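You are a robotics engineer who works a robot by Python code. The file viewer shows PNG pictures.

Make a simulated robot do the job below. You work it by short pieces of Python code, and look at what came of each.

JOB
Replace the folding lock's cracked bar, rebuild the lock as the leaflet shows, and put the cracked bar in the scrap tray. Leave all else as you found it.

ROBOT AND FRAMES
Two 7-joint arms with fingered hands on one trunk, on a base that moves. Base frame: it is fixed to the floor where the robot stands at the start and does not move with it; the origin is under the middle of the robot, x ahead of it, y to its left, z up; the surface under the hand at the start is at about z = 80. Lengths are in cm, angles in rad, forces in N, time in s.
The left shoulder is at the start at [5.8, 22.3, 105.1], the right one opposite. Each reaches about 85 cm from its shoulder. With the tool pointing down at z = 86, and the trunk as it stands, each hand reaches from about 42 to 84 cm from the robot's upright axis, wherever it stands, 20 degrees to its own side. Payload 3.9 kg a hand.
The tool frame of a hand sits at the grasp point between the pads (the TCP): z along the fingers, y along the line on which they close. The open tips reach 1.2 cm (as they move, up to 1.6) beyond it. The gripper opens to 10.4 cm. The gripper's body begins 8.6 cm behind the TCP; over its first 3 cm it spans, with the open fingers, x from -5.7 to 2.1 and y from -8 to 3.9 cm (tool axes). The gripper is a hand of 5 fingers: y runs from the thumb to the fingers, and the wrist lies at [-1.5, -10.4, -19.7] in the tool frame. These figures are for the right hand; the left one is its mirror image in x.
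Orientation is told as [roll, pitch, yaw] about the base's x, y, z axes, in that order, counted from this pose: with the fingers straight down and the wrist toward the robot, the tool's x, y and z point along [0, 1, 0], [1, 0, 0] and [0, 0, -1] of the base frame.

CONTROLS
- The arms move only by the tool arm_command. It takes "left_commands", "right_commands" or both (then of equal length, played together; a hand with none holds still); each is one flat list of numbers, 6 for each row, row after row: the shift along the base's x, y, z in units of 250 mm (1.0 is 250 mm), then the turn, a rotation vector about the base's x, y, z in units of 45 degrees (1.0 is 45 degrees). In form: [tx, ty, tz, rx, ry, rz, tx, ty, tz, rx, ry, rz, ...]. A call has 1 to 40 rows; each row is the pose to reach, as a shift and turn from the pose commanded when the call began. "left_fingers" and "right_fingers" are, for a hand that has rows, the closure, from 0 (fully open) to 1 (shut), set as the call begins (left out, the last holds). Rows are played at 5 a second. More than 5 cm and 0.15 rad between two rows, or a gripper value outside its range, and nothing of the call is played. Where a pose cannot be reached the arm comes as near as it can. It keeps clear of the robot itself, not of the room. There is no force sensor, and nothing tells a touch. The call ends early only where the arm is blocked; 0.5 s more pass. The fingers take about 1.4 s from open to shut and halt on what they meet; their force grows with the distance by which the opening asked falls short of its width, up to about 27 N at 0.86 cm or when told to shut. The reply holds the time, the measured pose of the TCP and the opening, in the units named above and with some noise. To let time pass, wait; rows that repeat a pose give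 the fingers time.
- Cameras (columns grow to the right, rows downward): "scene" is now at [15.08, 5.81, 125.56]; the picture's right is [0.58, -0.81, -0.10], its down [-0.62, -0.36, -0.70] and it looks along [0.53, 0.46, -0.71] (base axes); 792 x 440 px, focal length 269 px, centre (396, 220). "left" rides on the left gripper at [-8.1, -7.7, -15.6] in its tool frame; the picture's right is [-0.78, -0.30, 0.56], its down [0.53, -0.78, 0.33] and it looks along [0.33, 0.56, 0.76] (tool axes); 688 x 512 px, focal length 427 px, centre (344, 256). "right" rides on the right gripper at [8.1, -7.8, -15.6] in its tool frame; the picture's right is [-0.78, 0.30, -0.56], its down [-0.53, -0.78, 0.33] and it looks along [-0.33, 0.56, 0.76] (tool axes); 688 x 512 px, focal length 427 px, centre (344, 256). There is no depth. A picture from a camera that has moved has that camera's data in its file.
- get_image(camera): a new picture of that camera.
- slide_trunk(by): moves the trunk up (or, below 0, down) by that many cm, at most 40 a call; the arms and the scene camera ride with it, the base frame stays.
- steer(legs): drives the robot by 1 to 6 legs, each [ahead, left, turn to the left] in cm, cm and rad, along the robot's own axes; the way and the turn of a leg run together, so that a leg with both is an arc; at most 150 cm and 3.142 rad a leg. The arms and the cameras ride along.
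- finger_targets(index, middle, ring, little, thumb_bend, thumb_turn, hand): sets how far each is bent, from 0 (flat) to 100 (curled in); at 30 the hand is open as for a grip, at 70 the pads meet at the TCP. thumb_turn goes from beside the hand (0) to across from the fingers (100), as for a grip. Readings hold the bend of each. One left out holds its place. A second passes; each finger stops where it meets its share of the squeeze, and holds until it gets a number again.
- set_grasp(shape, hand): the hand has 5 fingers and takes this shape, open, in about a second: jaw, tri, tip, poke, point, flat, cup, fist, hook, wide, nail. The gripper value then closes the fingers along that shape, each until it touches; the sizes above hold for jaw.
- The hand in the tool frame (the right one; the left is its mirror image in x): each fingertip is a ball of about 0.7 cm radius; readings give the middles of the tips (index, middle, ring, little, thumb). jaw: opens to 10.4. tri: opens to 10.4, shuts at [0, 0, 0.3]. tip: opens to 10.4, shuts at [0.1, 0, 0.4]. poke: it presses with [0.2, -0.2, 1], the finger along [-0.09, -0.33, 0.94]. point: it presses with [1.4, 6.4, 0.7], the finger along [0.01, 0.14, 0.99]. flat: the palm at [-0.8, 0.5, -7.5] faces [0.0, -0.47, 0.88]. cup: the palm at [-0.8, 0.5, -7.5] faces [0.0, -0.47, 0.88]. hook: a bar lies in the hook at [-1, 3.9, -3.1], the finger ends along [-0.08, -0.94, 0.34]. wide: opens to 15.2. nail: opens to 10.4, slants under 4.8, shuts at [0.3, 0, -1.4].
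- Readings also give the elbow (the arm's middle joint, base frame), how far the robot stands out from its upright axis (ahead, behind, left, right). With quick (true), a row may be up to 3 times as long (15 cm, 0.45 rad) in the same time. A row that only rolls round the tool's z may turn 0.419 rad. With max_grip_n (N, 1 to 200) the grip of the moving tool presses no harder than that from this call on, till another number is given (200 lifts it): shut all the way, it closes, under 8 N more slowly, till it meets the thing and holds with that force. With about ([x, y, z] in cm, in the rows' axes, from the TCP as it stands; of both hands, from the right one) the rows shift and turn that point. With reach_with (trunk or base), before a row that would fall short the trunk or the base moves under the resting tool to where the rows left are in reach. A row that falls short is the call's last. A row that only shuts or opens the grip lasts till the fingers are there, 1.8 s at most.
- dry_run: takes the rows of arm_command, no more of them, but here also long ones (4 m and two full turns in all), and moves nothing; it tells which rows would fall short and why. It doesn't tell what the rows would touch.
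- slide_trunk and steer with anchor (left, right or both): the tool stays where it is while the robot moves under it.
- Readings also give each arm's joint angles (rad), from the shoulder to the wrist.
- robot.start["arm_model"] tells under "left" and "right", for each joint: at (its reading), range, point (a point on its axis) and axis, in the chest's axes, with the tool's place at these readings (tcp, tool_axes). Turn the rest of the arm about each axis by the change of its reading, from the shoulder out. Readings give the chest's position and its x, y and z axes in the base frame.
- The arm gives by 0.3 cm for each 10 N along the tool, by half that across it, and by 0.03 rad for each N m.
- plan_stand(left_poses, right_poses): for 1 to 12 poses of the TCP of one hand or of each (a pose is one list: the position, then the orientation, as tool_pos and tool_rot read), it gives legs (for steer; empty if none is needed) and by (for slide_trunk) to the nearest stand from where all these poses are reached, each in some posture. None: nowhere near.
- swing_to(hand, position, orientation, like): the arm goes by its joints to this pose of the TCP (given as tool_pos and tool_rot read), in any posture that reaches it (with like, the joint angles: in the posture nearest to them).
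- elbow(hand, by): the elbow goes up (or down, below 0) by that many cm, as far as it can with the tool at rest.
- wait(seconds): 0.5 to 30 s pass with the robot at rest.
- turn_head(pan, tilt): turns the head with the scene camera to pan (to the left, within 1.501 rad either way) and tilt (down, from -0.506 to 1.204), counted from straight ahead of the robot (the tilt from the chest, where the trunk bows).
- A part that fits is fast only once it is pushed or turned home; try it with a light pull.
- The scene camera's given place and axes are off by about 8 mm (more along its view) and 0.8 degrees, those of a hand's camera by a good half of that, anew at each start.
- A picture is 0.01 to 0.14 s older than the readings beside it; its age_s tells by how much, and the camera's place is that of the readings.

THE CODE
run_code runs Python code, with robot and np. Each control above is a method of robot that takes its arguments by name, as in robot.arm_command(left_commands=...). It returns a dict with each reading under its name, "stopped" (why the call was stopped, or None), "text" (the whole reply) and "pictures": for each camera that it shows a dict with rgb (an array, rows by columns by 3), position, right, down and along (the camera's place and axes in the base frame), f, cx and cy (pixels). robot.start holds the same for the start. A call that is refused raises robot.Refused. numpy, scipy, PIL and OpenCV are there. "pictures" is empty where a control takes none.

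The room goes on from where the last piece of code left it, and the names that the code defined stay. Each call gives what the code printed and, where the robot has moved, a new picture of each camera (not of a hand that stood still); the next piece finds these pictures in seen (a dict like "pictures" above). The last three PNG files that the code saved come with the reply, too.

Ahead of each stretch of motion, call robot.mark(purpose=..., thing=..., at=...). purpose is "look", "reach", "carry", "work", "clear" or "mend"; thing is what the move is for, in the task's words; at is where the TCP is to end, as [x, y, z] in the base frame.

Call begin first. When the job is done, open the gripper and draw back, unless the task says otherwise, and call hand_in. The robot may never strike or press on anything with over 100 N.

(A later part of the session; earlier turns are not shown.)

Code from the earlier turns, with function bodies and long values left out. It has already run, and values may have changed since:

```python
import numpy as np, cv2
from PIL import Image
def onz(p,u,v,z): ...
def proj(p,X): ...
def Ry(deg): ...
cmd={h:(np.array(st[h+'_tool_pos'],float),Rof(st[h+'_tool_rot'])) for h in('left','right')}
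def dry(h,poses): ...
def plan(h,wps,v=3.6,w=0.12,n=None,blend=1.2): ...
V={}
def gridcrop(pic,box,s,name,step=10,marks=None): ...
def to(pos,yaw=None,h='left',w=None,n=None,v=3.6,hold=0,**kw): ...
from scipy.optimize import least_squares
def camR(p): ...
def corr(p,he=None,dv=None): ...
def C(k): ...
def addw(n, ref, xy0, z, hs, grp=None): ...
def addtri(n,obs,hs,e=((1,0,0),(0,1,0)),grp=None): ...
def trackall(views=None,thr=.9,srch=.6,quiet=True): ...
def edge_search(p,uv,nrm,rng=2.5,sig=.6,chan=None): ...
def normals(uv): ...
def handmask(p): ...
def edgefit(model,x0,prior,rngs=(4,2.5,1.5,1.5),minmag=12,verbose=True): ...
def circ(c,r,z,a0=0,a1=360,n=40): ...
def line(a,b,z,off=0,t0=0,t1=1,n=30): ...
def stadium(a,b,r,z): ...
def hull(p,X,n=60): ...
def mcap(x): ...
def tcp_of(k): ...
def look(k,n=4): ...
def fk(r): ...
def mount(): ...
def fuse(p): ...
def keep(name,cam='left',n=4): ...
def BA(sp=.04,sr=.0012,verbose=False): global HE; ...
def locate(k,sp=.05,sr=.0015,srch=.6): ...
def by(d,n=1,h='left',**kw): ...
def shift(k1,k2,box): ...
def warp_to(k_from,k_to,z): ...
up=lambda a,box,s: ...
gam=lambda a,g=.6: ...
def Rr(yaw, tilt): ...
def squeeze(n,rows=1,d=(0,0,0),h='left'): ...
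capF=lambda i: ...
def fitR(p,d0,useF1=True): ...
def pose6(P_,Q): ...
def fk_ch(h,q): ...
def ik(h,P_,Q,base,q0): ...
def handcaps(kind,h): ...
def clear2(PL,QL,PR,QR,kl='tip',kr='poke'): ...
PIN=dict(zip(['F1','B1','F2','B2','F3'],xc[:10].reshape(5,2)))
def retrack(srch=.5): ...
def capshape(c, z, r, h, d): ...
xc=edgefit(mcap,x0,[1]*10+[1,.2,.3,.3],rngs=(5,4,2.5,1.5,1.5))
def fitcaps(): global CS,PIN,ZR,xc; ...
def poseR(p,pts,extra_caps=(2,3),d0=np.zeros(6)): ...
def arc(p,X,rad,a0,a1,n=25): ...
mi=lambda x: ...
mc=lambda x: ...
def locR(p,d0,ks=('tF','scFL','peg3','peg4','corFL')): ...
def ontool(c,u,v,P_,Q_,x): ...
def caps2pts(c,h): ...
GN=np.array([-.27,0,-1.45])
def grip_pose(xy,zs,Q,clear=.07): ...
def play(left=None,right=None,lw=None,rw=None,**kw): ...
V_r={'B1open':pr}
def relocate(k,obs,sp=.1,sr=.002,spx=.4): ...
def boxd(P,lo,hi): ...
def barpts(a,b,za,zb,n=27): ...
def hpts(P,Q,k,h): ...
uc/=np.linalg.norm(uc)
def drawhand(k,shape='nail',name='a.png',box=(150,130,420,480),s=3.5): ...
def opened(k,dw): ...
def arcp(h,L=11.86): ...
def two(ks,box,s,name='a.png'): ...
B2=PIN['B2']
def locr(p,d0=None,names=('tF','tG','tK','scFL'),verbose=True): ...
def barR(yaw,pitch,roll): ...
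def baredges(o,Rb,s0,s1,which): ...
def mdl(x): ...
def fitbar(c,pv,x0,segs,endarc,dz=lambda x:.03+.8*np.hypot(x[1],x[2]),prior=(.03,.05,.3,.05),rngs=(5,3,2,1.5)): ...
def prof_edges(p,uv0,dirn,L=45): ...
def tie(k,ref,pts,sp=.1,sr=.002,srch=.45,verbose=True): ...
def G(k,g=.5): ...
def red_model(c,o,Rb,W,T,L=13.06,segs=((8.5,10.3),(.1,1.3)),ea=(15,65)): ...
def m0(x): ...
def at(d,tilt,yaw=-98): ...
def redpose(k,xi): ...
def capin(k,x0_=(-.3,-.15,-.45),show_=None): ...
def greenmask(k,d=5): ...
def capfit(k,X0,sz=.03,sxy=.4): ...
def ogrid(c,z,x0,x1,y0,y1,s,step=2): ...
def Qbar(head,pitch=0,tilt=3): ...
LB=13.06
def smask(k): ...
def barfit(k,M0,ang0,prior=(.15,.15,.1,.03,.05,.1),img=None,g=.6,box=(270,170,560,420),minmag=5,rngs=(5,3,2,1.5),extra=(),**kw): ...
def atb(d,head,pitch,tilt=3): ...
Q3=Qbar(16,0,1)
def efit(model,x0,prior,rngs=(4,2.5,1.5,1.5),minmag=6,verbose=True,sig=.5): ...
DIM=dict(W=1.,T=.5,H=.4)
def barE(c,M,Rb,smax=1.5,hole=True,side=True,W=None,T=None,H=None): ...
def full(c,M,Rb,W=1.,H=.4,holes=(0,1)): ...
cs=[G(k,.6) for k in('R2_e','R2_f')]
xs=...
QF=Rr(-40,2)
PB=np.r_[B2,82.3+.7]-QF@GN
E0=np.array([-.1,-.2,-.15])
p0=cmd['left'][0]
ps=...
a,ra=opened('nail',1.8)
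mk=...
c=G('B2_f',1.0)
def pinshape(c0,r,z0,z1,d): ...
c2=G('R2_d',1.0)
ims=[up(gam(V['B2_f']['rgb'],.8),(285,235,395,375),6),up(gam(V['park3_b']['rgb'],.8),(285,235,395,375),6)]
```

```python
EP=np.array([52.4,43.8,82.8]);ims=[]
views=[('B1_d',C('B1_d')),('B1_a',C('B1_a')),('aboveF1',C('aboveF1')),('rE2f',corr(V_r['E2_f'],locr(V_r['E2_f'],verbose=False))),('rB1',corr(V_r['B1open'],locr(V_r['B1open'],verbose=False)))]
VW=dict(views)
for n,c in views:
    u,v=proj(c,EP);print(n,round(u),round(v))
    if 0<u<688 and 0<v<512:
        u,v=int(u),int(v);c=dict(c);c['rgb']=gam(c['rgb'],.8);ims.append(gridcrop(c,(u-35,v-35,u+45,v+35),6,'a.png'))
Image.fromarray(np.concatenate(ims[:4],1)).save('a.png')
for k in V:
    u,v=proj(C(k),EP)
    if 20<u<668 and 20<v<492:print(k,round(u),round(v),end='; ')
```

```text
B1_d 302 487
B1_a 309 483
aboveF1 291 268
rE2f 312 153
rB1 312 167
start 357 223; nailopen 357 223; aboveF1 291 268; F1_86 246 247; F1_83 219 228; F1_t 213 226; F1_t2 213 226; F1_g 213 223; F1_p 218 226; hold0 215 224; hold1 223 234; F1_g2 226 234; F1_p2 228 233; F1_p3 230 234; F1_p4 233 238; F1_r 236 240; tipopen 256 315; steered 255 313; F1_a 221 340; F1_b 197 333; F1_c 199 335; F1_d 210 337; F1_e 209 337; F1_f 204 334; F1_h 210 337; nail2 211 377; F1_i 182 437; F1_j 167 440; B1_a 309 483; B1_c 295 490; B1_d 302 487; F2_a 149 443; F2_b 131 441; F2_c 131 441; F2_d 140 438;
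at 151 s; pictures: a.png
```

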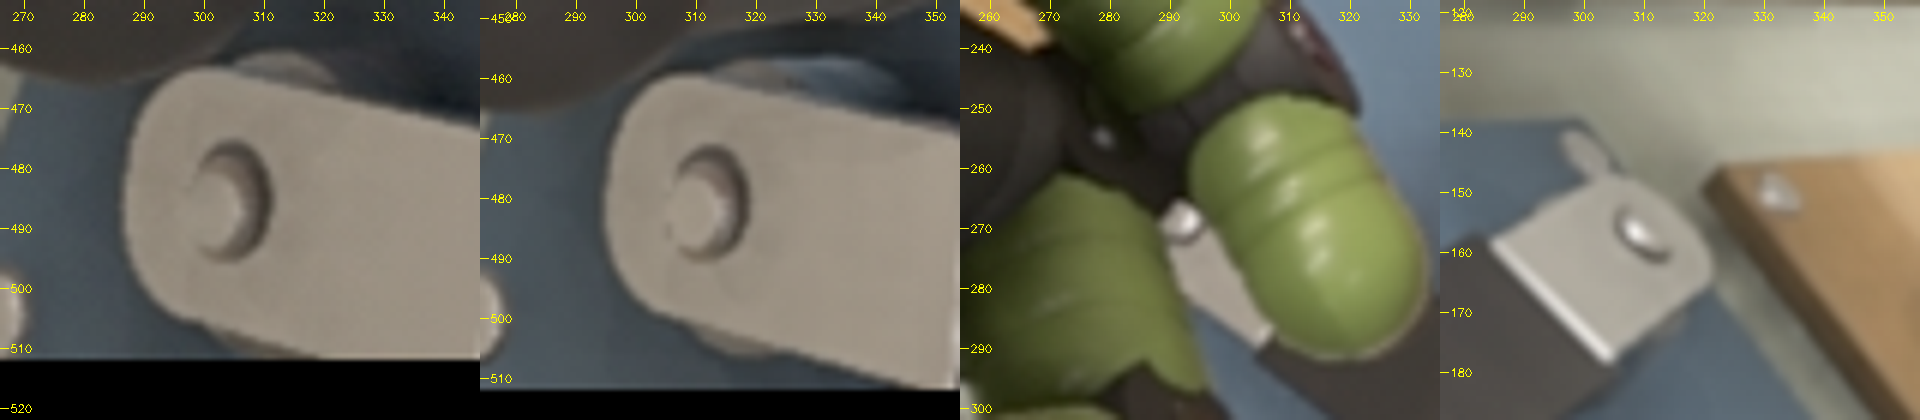

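```python
ur1=PIN['B1']-PIN['F1'];H1=np.degrees(np.arctan2(ur1[1],ur1[0]));ur1/=np.linalg.norm(ur1)
GE_=np.array([-.27,-.07,-.75])  # between the nail edges
Q1=Qbar(H1,0,1);P1=np.r_[PIN['B1']-1.3*ur1,82.85]-Q1@GE_;E0=np.array([-.1,-.2,-.12]);p0=cmd['left'][0]
robot.mark(purpose='reach',thing='free end of the left red bar',at=[float(x) for x in P1])
ps=plan('left',[(P1-E0+[.8,-1.5,2.4],Rr(-82,1)),(P1-E0+[0,0,2.1],Q1),(P1-E0+[0,0,1.4],Q1)],blend=.5,w=.135)
r=play(left=ps,lw=2.7)
look('S1_a')
c=G('S1_a',.7);mk=[(proj(c,stadium(PIN['F1'],PIN['B1'],1,ZR)),(0,255,0)),(proj(c,circ(PIN['F1'],1.2,80.78)),(255,255,0)),(proj(c,circ(PIN['F2'],1.2,80.78)),(255,255,0)),(proj(c,stadium(PIN['F2'],PIN['B1'],1,82.51)),(0,255,255)),(proj(c,circ(B2,.2,83.65)),(0,255,0)),(proj(c,circ(PIN['F2'],.2,83.65)),(0,255,0))]
gridcrop(c,(0,0,688,512),2,'a.png',step=50,marks=mk);
```

```text
t 153.6 stopped None pos [53.32 37.04 83.44] err [-0.11  0.02 -0.18] rot [-0.006, -0.015, -1.593] w 2.7 tips [-0.15, 2.13, -1.4] [-0.2, -2.23, -1.49] chest [3.44, 8.06, 105.6]
S1_a feat 0 rms 0 tcp [53.34 37.   83.44] rpy [-0.0071, -0.0145, -1.5922] err [-0.08 -0.02 -0.18]
at 154 s; pictures: scene, left, a.png
```

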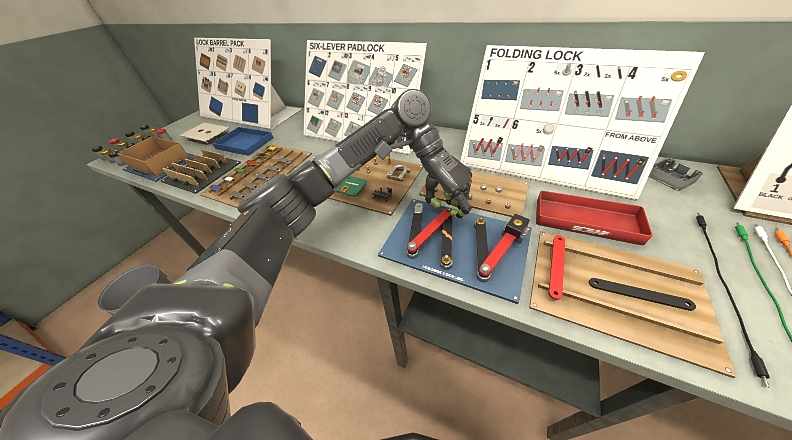

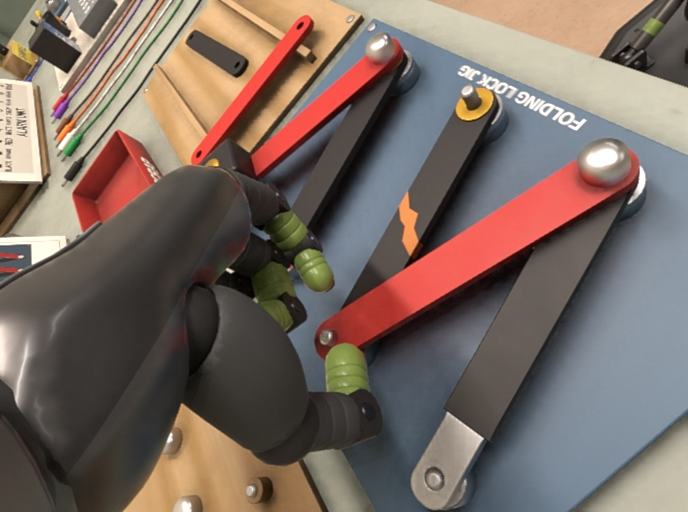

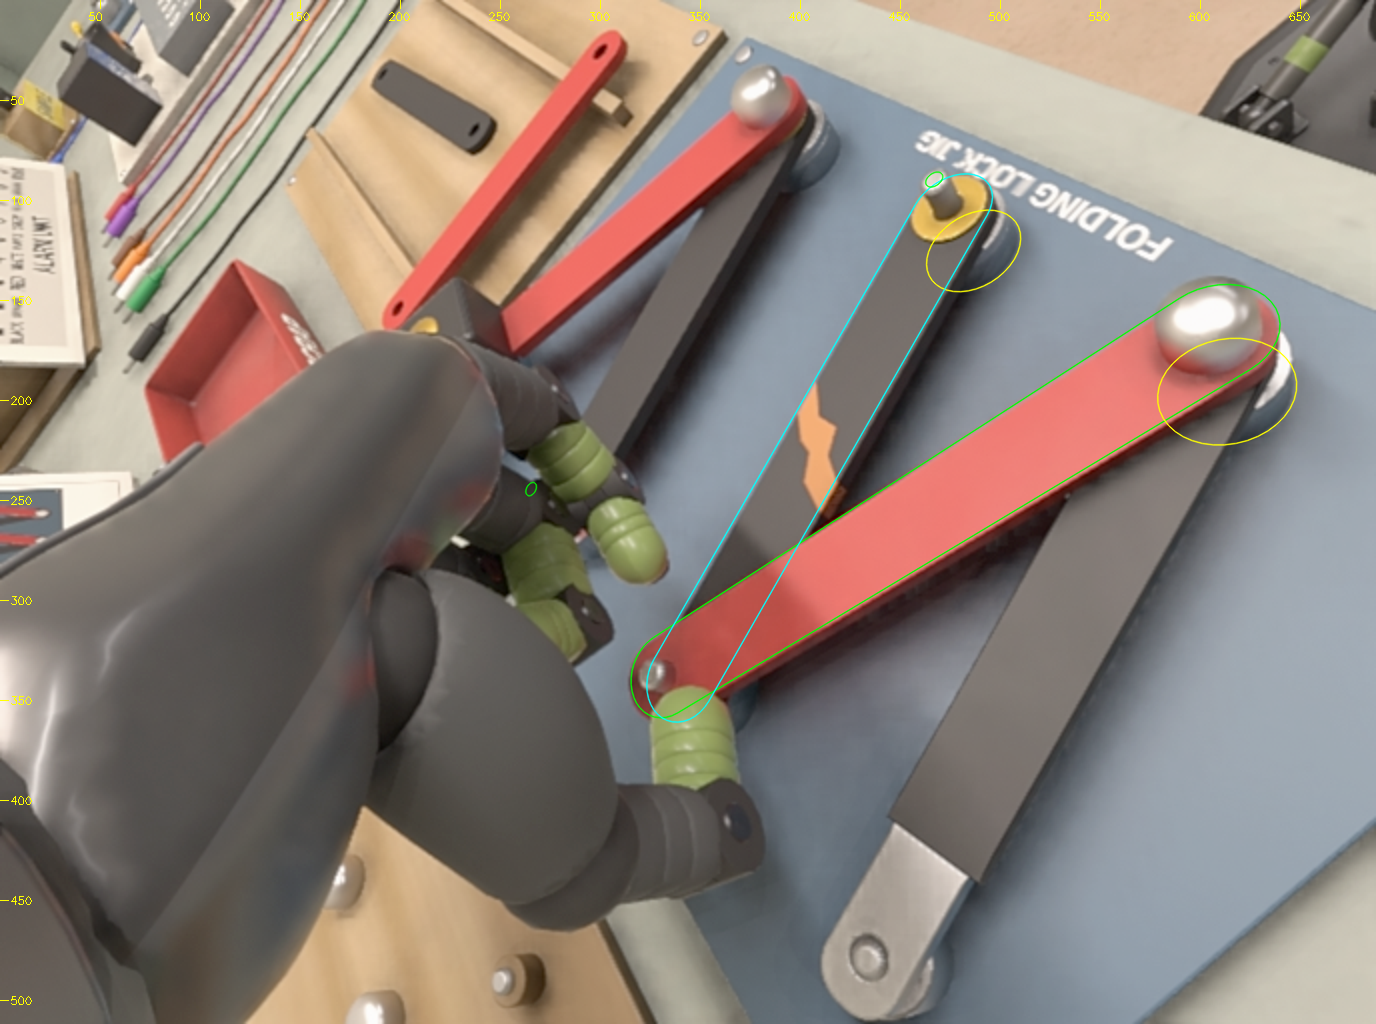

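```python
c=C('S1_a')
ptsS=[(onz(c,572,121,80.78),.6),(onz(c,535,102,80.78),.6),(onz(c,505,87,80.78),.6),(onz(c,409,222,82.51),.8),(onz(c,252,490,81.5),.3),(onz(c,467,93,83.65),.25),(onz(c,381,47,84),.6)]
ERR=tcp_of('S1_a')[0]-cmd['left'][0];ERR[1]=-.08
r=to(P1-ERR,n=3)
keep('S1_b');P_,Q_=tie('S1_b','S1_a',ptsS);print(P1)
c=G('S1_b',.7);gridcrop(c,(270,230,430,410),5,'a.png',marks=[(proj(c,stadium(PIN['F1'],PIN['B1'],1,ZR)),(0,255,0))]);
```

```text
t 154.5 stopped None pos [53.34 36.84 82.22] err [-0.07 -0.06 -0.07] rot [-0.005, -0.013, -1.59] w 2.7 tips [-0.15, 2.13, -1.4] [-0.2, -2.23, -1.49] chest [3.44, 8.06, 105.6]
   [40.32 33.02 80.78] [ 0.9 -0.4] 0.992
   [40.82 30.85 80.78] [ 0.7 -0.4] 0.996
   [41.29 28.87 80.78] [ 0.6 -0.5] 0.977
   [48.74 33.6  82.51] [ 0.4 -0.1] 0.998
   [62.42 40.77 81.5 ] None 0
   [43.26 30.34 83.65] [ 0.2 -0.3] 0.985
   [45.05 23.76 84.  ] [ 0.1 -0.2] 0.996
S1_b [-0.1 -0.  -0.   0.  -0.1  0.1 -0.   0.1  0.2 -0.1  0.1 -0.1] tcp [53.41 36.77 82.19] err [ 0.01 -0.13 -0.1 ] rpy [-0.0044, -0.0142, -1.5903]
[53.33 36.82 82.1 ]
at 154 s; pictures: scene, left, a.png
```

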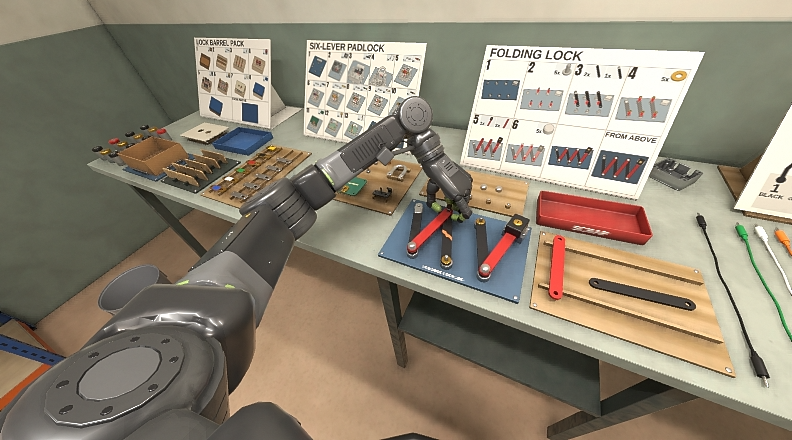

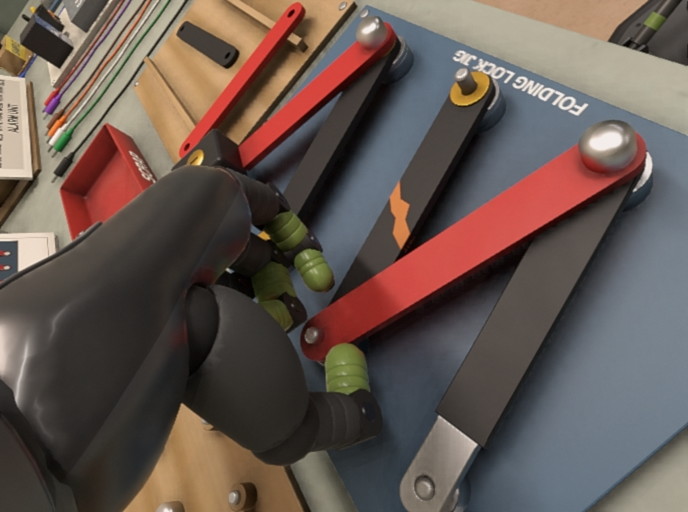

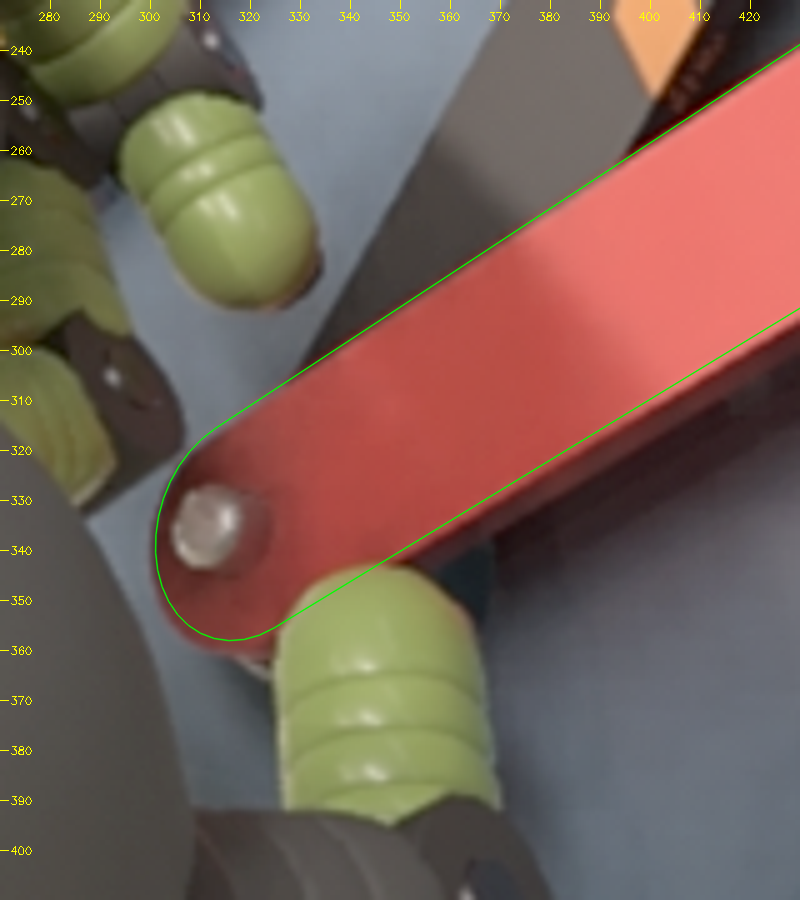

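```python
p=cmd['left'][0]+[-.04,.11,-.15]
r=play(left=[(p,Q1)]*6,lw=0,max_grip_n=6)
keep('S1_c');tie('S1_c','S1_a',ptsS,verbose=False)
WS=cmd['left'][0]+Q1@GE_;LS=LB-1.3
def sw(th,h,dr=0,tilt=1):
    rad=np.sqrt(LS**2-h*h)-.6*h/LS+dr;a0=np.radians(H1);a=np.radians(H1+th)
    W=WS+np.r_[rad*np.array([np.cos(a),np.sin(a)])-LS*np.array([np.cos(a0),np.sin(a0)]),h];Q=Qbar(H1+th,0,tilt);return (W-Q@GE_,Q)
if 1.0<r['left_grip_width']<1.6:
    robot.mark(purpose='work',thing='left red bar: fold it off the back pin onto the end bar',at=[float(x) for x in sw(30,0)[0]])
    r=play(left=[sw(0,h) for h in(.25,.7,1.15)])
    keep('S1_d');tie('S1_d','S1_a',ptsS,verbose=False)
    two(['S1_c','S1_d'],(270,230,500,512),3.3)
```

```text
t 156.1 stopped None pos [53.27 36.96 82.09] err [-0.1  -0.05 -0.05] rot [-0.005, -0.014, -1.592] w 1.37 tips [-0.31, 1.43, -1.29] [-0.28, -1.71, -1.48] chest [3.42, 8.06, 105.61]
S1_c [-0.1 -0.1 -0.  -0.  -0.1  0.1  0.1  0.1  0.1 -0.   0.1 -0.1] tcp [53.39 36.89 82.08] err [ 0.03 -0.12 -0.05] rpy [-0.005, -0.0144, -1.5913]
t 157.4 stopped None pos [53.11 36.89 83.01] err [-0.14 -0.12 -0.28] rot [-0.005, -0.014, -1.592] w 1.22 tips [-0.42, 1.35, -1.28] [-0.31, -1.64, -1.43] chest [3.45, 8.06, 105.6]
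S1_d [-0.2 -0.1 -0.1 -0.1 -0.1 -0.   0.   0.4  0.1 -0.   0.2 -0.1] tcp [53.26 36.85 83.03] err [ 0.01 -0.15 -0.26] rpy [-0.0067, -0.0147, -1.5913]
at 157 s; pictures: scene, left, a.png
```

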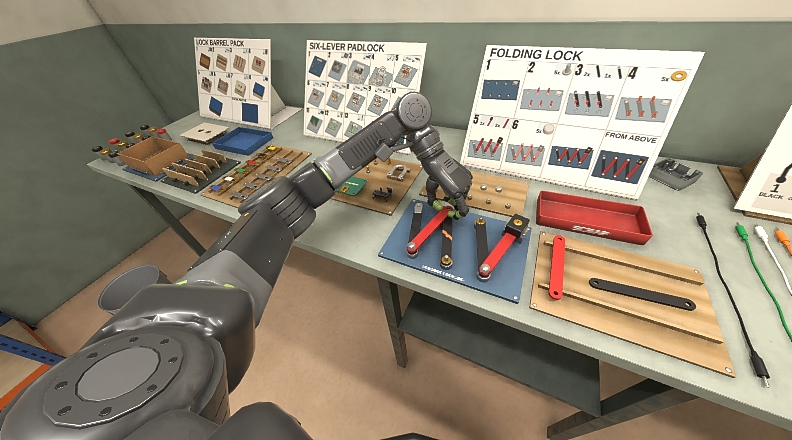

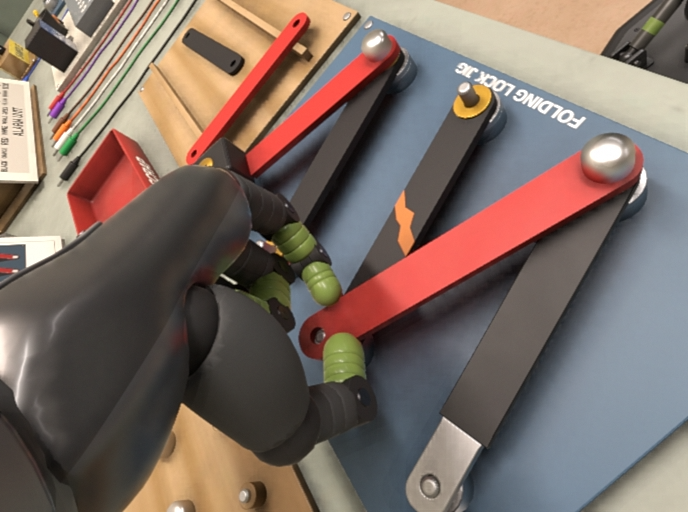

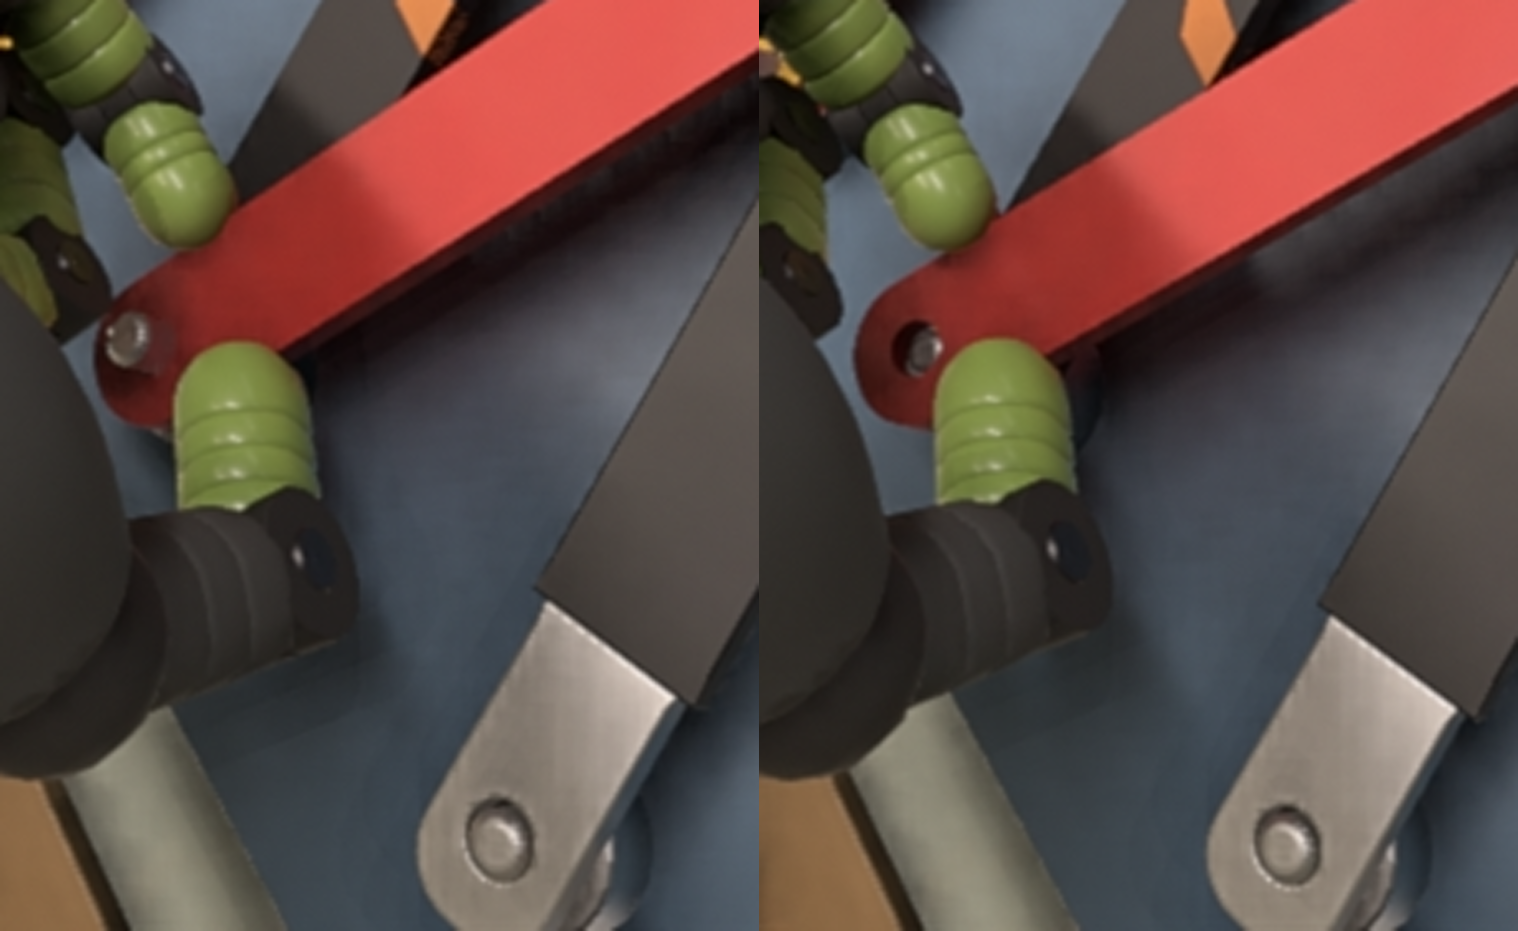

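```python
r=play(left=[sw(0,1.5),sw(1.5,1.58),sw(4.5,1.58),sw(8,1.45),sw(11.5,1.05),sw(14,.7)])
keep('S1_e');tie('S1_e','S1_a',ptsS,verbose=False)
c=G('S1_e',.7);gridcrop(c,(250,60,688,512),2.6,'a.png',step=50,marks=[(proj(c,circ(PIN['F1'],1.2,80.78)),(255,255,0)),(hull(c,capshape(PIN['F1'],ZR,*xc[11:])),(255,0,255)),(proj(c,stadium(PIN['F1'],(52.45,43.85),1,82.51)),(0,255,255))]);
```

```text
t 159.1 stopped None pos [53.06 39.77 82.64] err [ 0.03 -0.14 -0.2 ] rot [-0.002, -0.013, -1.349] w 1.14 tips [-0.45, 1.32, -1.16] [-0.32, -1.55, -1.48] chest [3.42, 8.08, 105.6]
S1_e [-0.1 -0.1  0.  -0.   0.1  0.  -0.   0.2  0.1 -0.1] tcp [53.06 39.79 82.73] err [ 0.03 -0.12 -0.1 ] rpy [-0.0041, -0.0118, -1.3496]
at 159 s; pictures: scene, left, a.png
```

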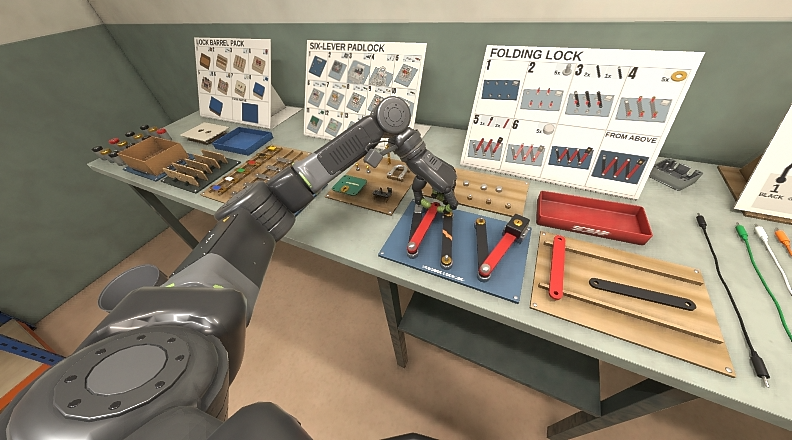

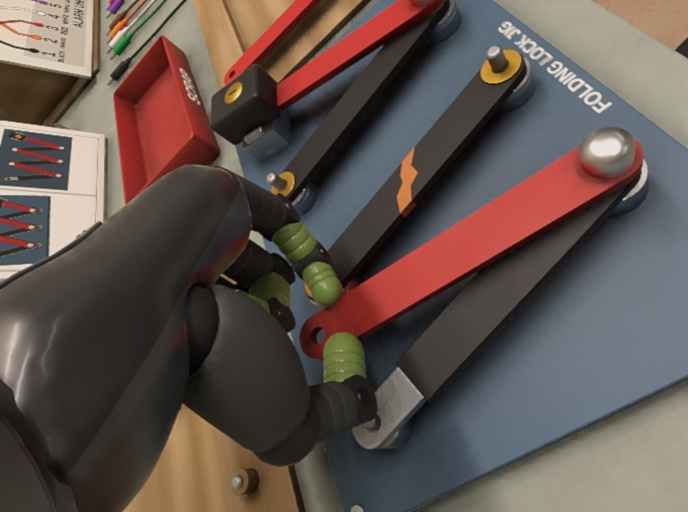

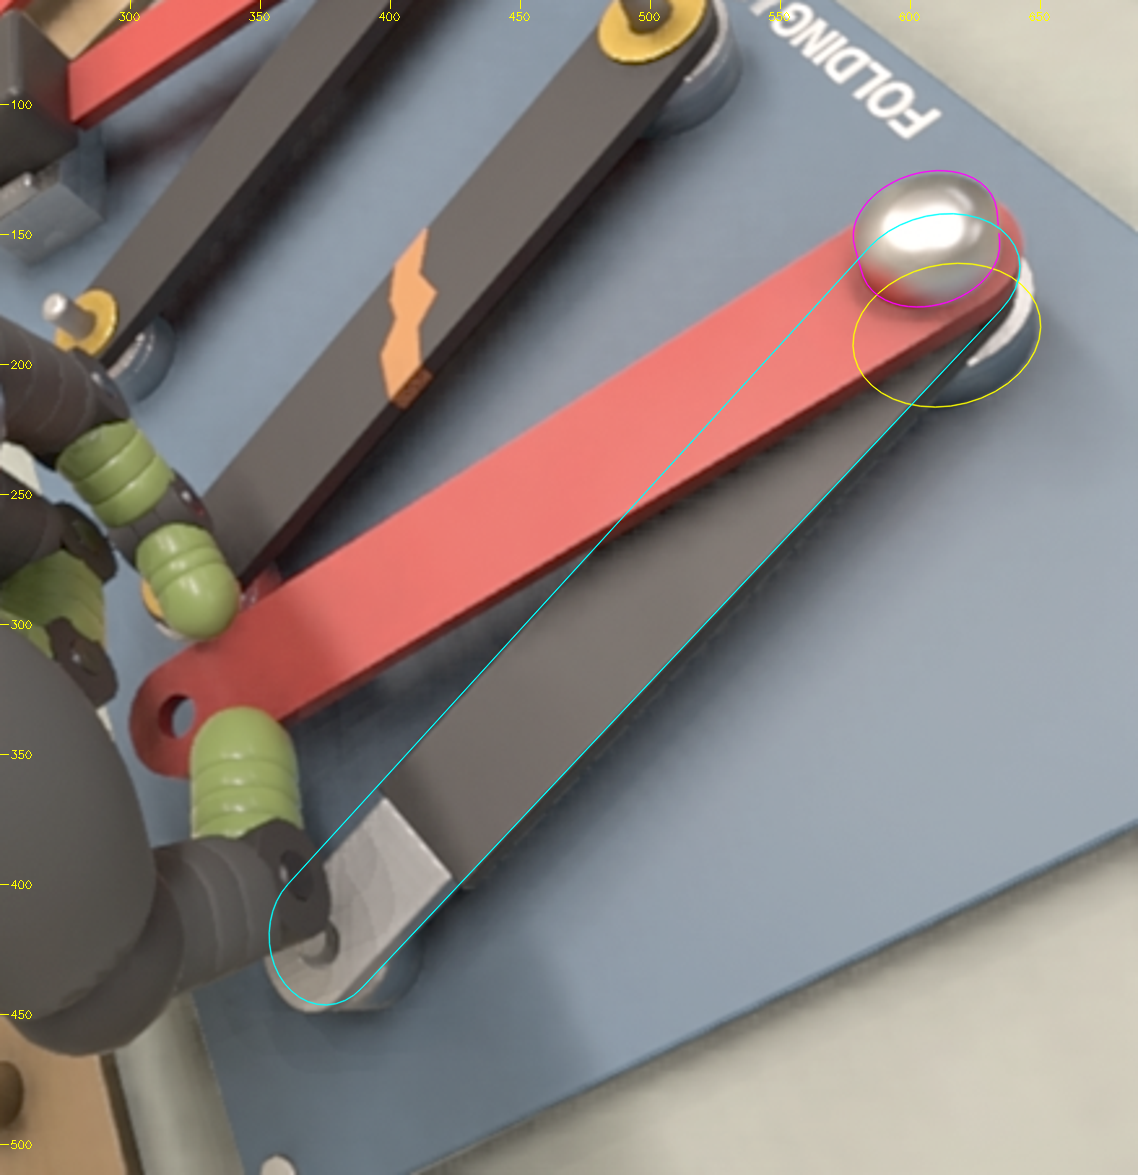

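```python
r=play(left=[sw(16,.6),sw(20,.55),sw(24.5,.5),sw(28.5,.45),sw(30.5,.35),sw(30.7,.15)])
keep('S1_f');tie('S1_f','S1_e',ptsS,verbose=False)
robot.mark(purpose='clear',thing='left red bar',at=[float(x) for x in cmd['left'][0]+[0,0,3]])
r=play(left=[cmd['left']]*2,lw=2.7)
keep('S1_g');tie('S1_g','S1_f',ptsS,verbose=False)
c=G('S1_g',.7);a_=np.radians(H1+30.7);gridcrop(c,(250,60,688,512),2.6,'a.png',step=50,marks=[(proj(c,circ(PIN['F1'],1.2,80.78)),(255,255,0)),(hull(c,capshape(PIN['F1'],ZR,*xc[11:])),(255,0,255)),(proj(c,stadium(PIN['F1'],PIN['F1']+LB*np.array([np.cos(a_),np.sin(a_)]),1,ZR)),(0,255,0))]);
```

```text
t 160.6 stopped None pos [51.82 42.97 82.25] err [-0.02 -0.22 -0.04] rot [0.0, -0.016, -1.056] w 1.07 tips [-0.45, 1.32, -1.16] [-0.23, -1.63, -1.42] chest [3.43, 8.07, 105.69]
S1_f [-0.   0.2  0.2  0.  -0.1 -0.3] tcp [51.82 43.02 82.38] err [-0.02 -0.17  0.1 ] rpy [-0.0001, -0.0154, -1.0583]
t 162.2 stopped None pos [51.73 42.93 82.21] err [-0.11 -0.26 -0.08] rot [-0.003, -0.015, -1.057] w 2.74 tips [-0.26, 2.07, -1.36] [-0.31, -2.05, -1.49] chest [3.46, 8.1, 105.68]
S1_g [ 0.1 -0.2 -0.1  0.1  0.   0.2] tcp [51.77 43.06 82.13] err [-0.07 -0.13 -0.16] rpy [-0.0046, -0.0141, -1.055]
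at 162 s; pictures: scene, left, a.png
```

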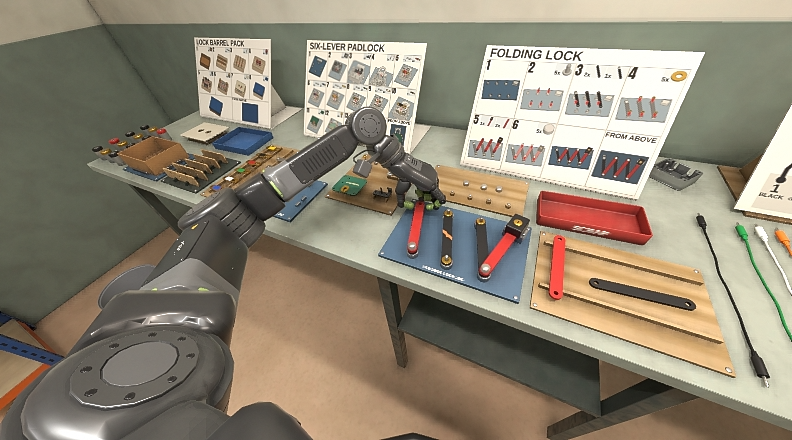

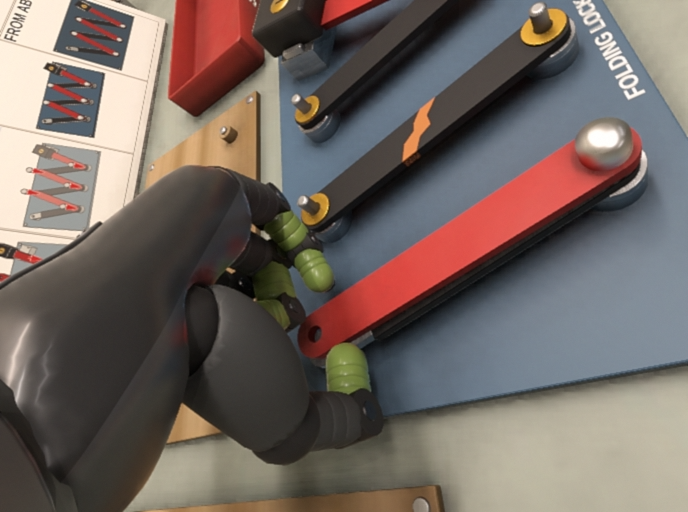

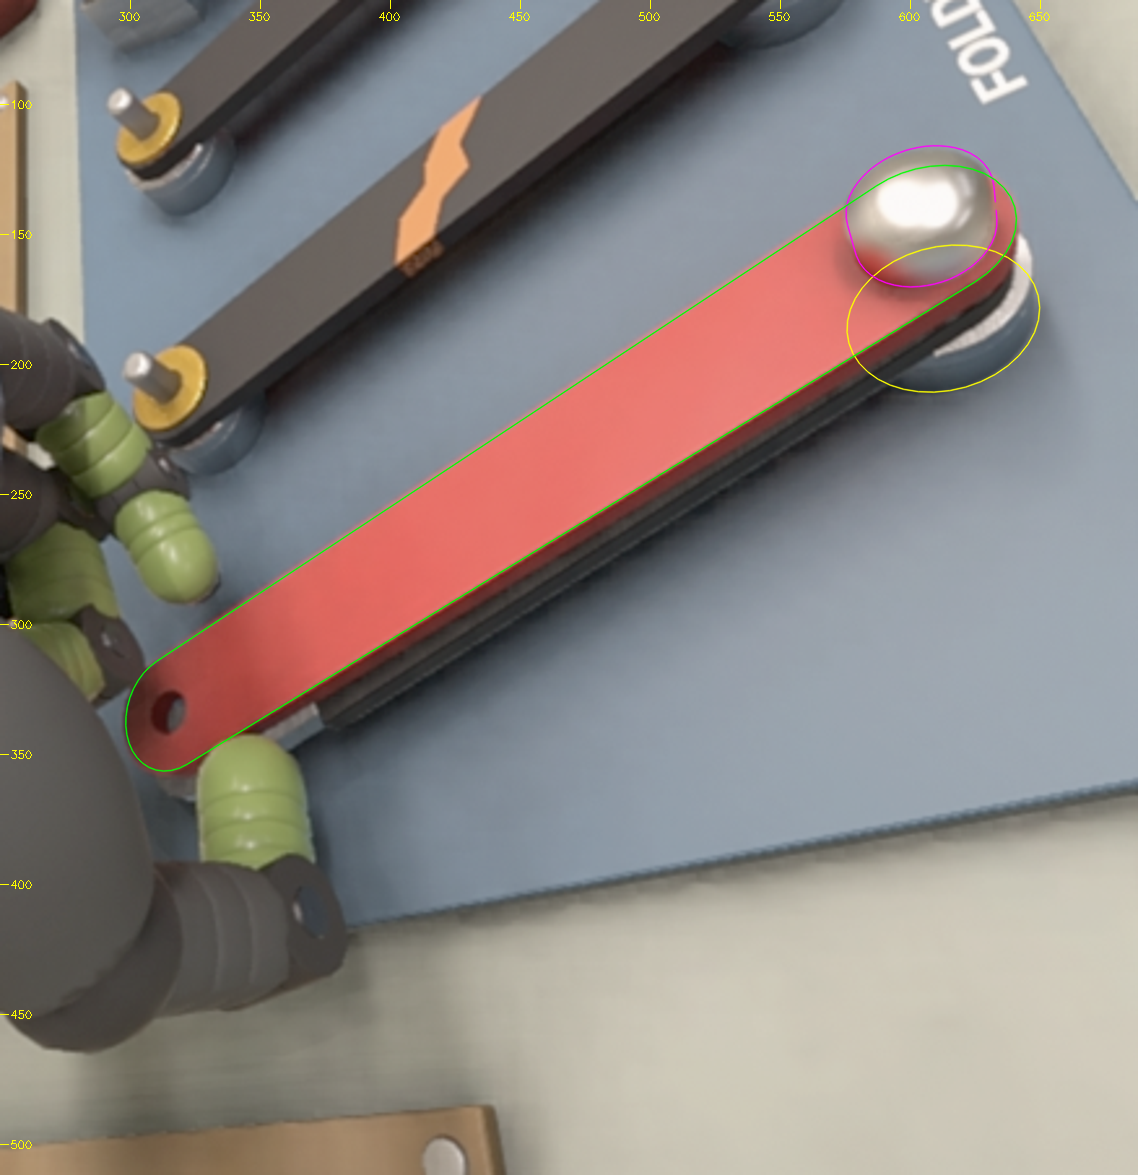

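```python
FOLD=dict(cmd=cmd['left'],tcp=tcp_of('S1_g')[0])
HC=np.degrees(np.arctan2(uc[1],uc[0]));print(HC)
QWb=Rr(HC,3);GW=np.array([-.27,-.1,-.75])
PW=np.r_[PIN['B1'],82.58]-QWb@GW;E0=np.array([-.08,-.2,-.15]);p0,Q0=cmd['left']
ps=plan('left',[(p0+[0,0,2.3],Q0),(PW-E0+[-.5,1,2.8],Rr(15,2)),(PW-E0+[0,0,2.4],QWb),(PW-E0+[0,0,1.0],QWb)],blend=.5,w=.138)
t=dry('left',ps);print(len(ps),t[:250])
PWF=np.r_[PIN['F2'],82.58]-Rr(HC,-3)@GW
print(dry('left',[(PW+[0,0,3],QWb),(PWF,Rr(HC,-3))])[:250]);print(dry('left',[(PW+[0,0,3],QWb),((67,47,80),Rr(HC,0))])[:250])
if t.startswith('every'):
    robot.mark(purpose='reach',thing='brass washer of the back left joint',at=[float(x) for x in PW])
    r=play(left=ps,lw=2.2)
    look('W1_a')
    c=G('W1_a',.7);mk=[(proj(c,stadium(PIN['F2'],PIN['B1'],1,82.51)),(0,255,255)),(proj(c,circ(PIN['B1'],.9,82.64)),(255,0,255)),(proj(c,circ(PIN['B1'],1.2,80.78)),(255,255,0)),(proj(c,circ(B2,1.2,80.78)),(255,255,0)),(proj(c,circ(B2,.2,83.65)),(0,255,0)),(proj(c,circ(PIN['B1'],.2,83.65)),(0,255,0))]
    gridcrop(c,(270,200,560,420),4,'a.png',step=20,marks=mk)
```

```text
30.995842979984044
15 every row is in reach
left fingertips at the last pose, as now bent (base frame): [[56.2, 38.0, 84.3], [53.3, 37.7, 87.6], [52.2, 38.9, 88.4], [51.5, 39.8, 89.0], [52.6, 35.9, 84.2]]
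every row is in reach
left fingertips at the last pose, as now bent (base frame): [[45.0, 31.1, 82.9], [42.4, 31.0, 86.5], [41.4, 32.2, 87.3], [40.8, 33.1, 87.9], [41.4, 29.0, 83.3]]
every row is in reach
left fingertips at the last pose, as now bent (base frame): [[68.9, 47.7, 81.2], [66.1, 47.4, 84.6], [65.0, 48.7, 85.4], [64.4, 49.5, 86.0], [65.3, 45.5, 81.3]]
t 165.8 stopped None pos [54.42 37.22 82.8 ] err [ 0.   -0.16 -0.19] rot [0.002, -0.05, 0.538] w 2.17 tips [-0.32, 1.79, -1.33] [-0.33, -1.9, -1.56] chest [3.48, 8.04, 105.67]
W1_a feat 6 rms 0.12 tcp [54.46 37.   82.86] rpy [-0.0002, -0.0483, 0.5366] err [ 0.04 -0.38 -0.13]
at 166 s; pictures: scene, left, a.png
```

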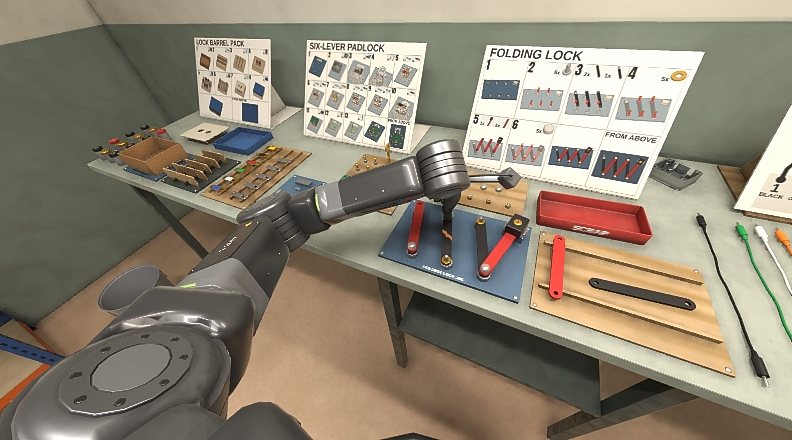

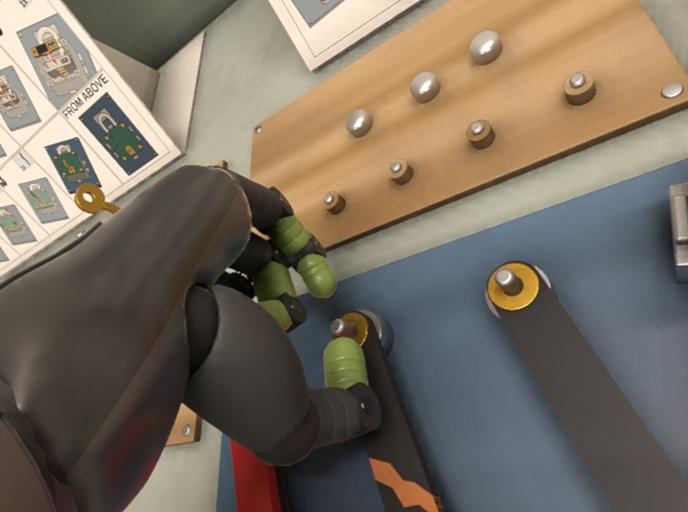

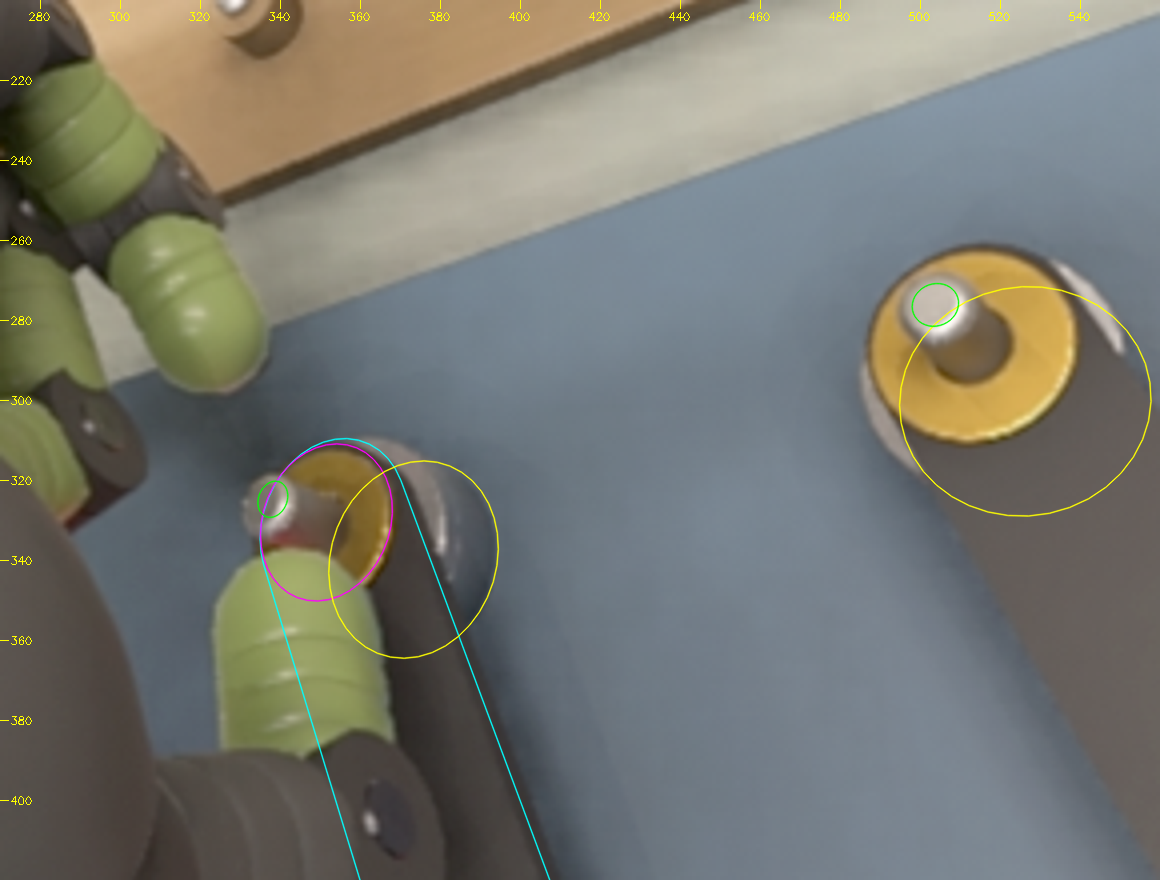

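```python
def fshift(k0,k1):
    out=[]
    for box in((303,262,333,292),(328,343,362,380)):
        a=V[k0]['rgb'][box[1]:box[3],box[0]:box[2]].astype(np.float32);b=V[k1]['rgb'][box[1]-8:box[3]+8,box[0]-8:box[2]+8].astype(np.float32)
        a=cv2.resize(a,None,fx=5,fy=5,interpolation=cv2.INTER_CUBIC);b=cv2.resize(b,None,fx=5,fy=5,interpolation=cv2.INTER_CUBIC)
        m=cv2.matchTemplate(b,a,cv2.TM_CCOEFF_NORMED);i,j=np.unravel_index(m.argmax(),m.shape);out.append((j/5-8,i/5-8,round(float(m.max()),2)))
    print('index shift',np.round(out[0],2),'thumb shift',np.round(out[1],2))
ERR=tcp_of('W1_a')[0]-cmd['left'][0]
tg=np.r_[PIN['B1']+[-.03,0],0]-QWb@GW;tg[2]=81.72
r=to(tg-ERR,n=3)
look('W1_b');fshift('W1_a','W1_b');two(['W1_a','W1_b'],(290,250,400,390),6)
```

```text
t 167.0 stopped None pos [54.15 37.21 81.91] err [-0.12 -0.35  0.06] rot [0.003, -0.048, 0.536] w 2.15 tips [-0.32, 1.79, -1.33] [-0.33, -1.9, -1.56] chest [3.44, 8.02, 105.67]
W1_b feat 7 rms 0.15 tcp [54.19 37.15 81.86] rpy [0.0008, -0.0473, 0.5354] err [-0.07 -0.41  0.01]
index shift [ 0.   -0.2   0.82] thumb shift [-1.    0.    0.94]
at 167 s; pictures: scene, left, a.png
```

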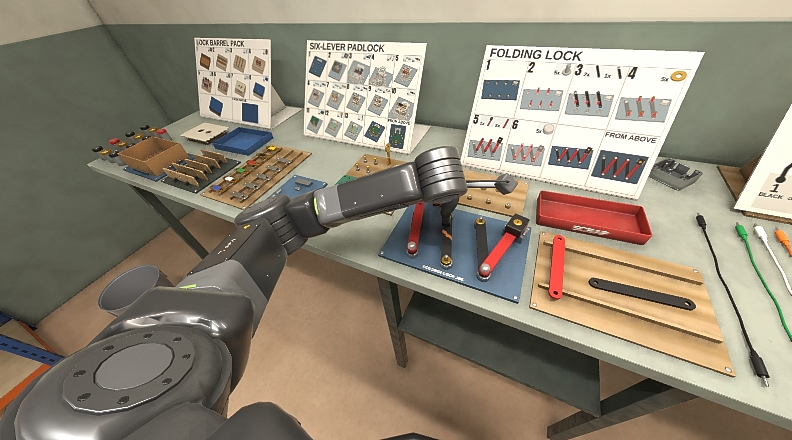

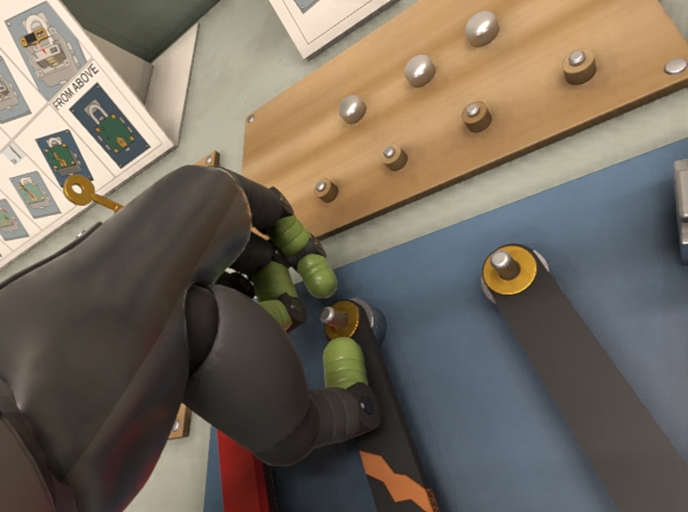

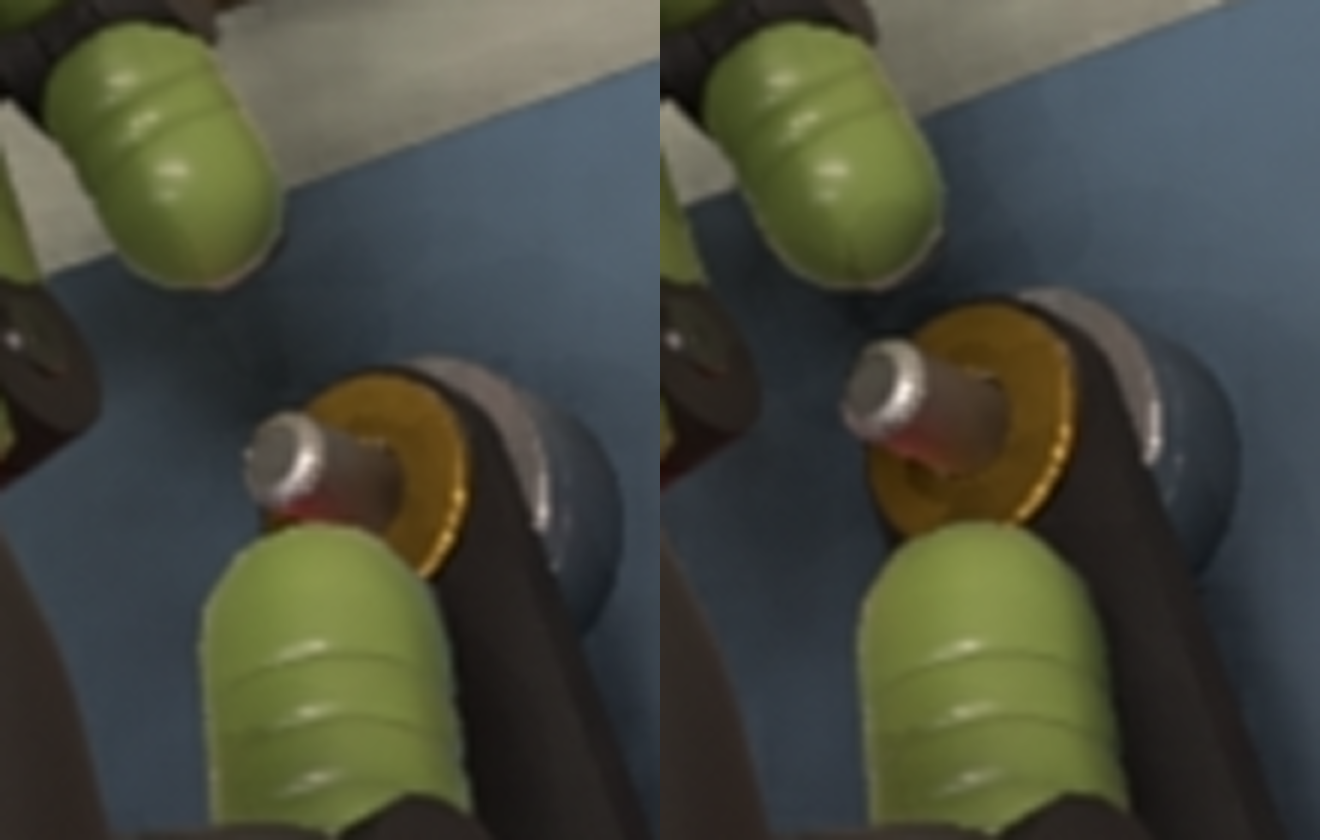

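```python
r=play(left=[cmd['left']]*5,lw=0,max_grip_n=5)
look('W1_c');two(['W1_b','W1_c'],(290,250,400,390),6)
```

```text
t 168.8 stopped None pos [54.14 37.47 81.83] err [-0.13 -0.09 -0.02] rot [0.001, -0.05, 0.536] w 1.09 tips [-0.32, 1.19, -1.3] [-0.23, -1.49, -1.48] chest [3.41, 8.02, 105.67]
W1_c feat 7 rms 0.14 tcp [54.18 37.27 81.85] rpy [-0.0012, -0.0494, 0.5356] err [-0.09 -0.29  0.01]
at 169 s; pictures: scene, left, a.png
```

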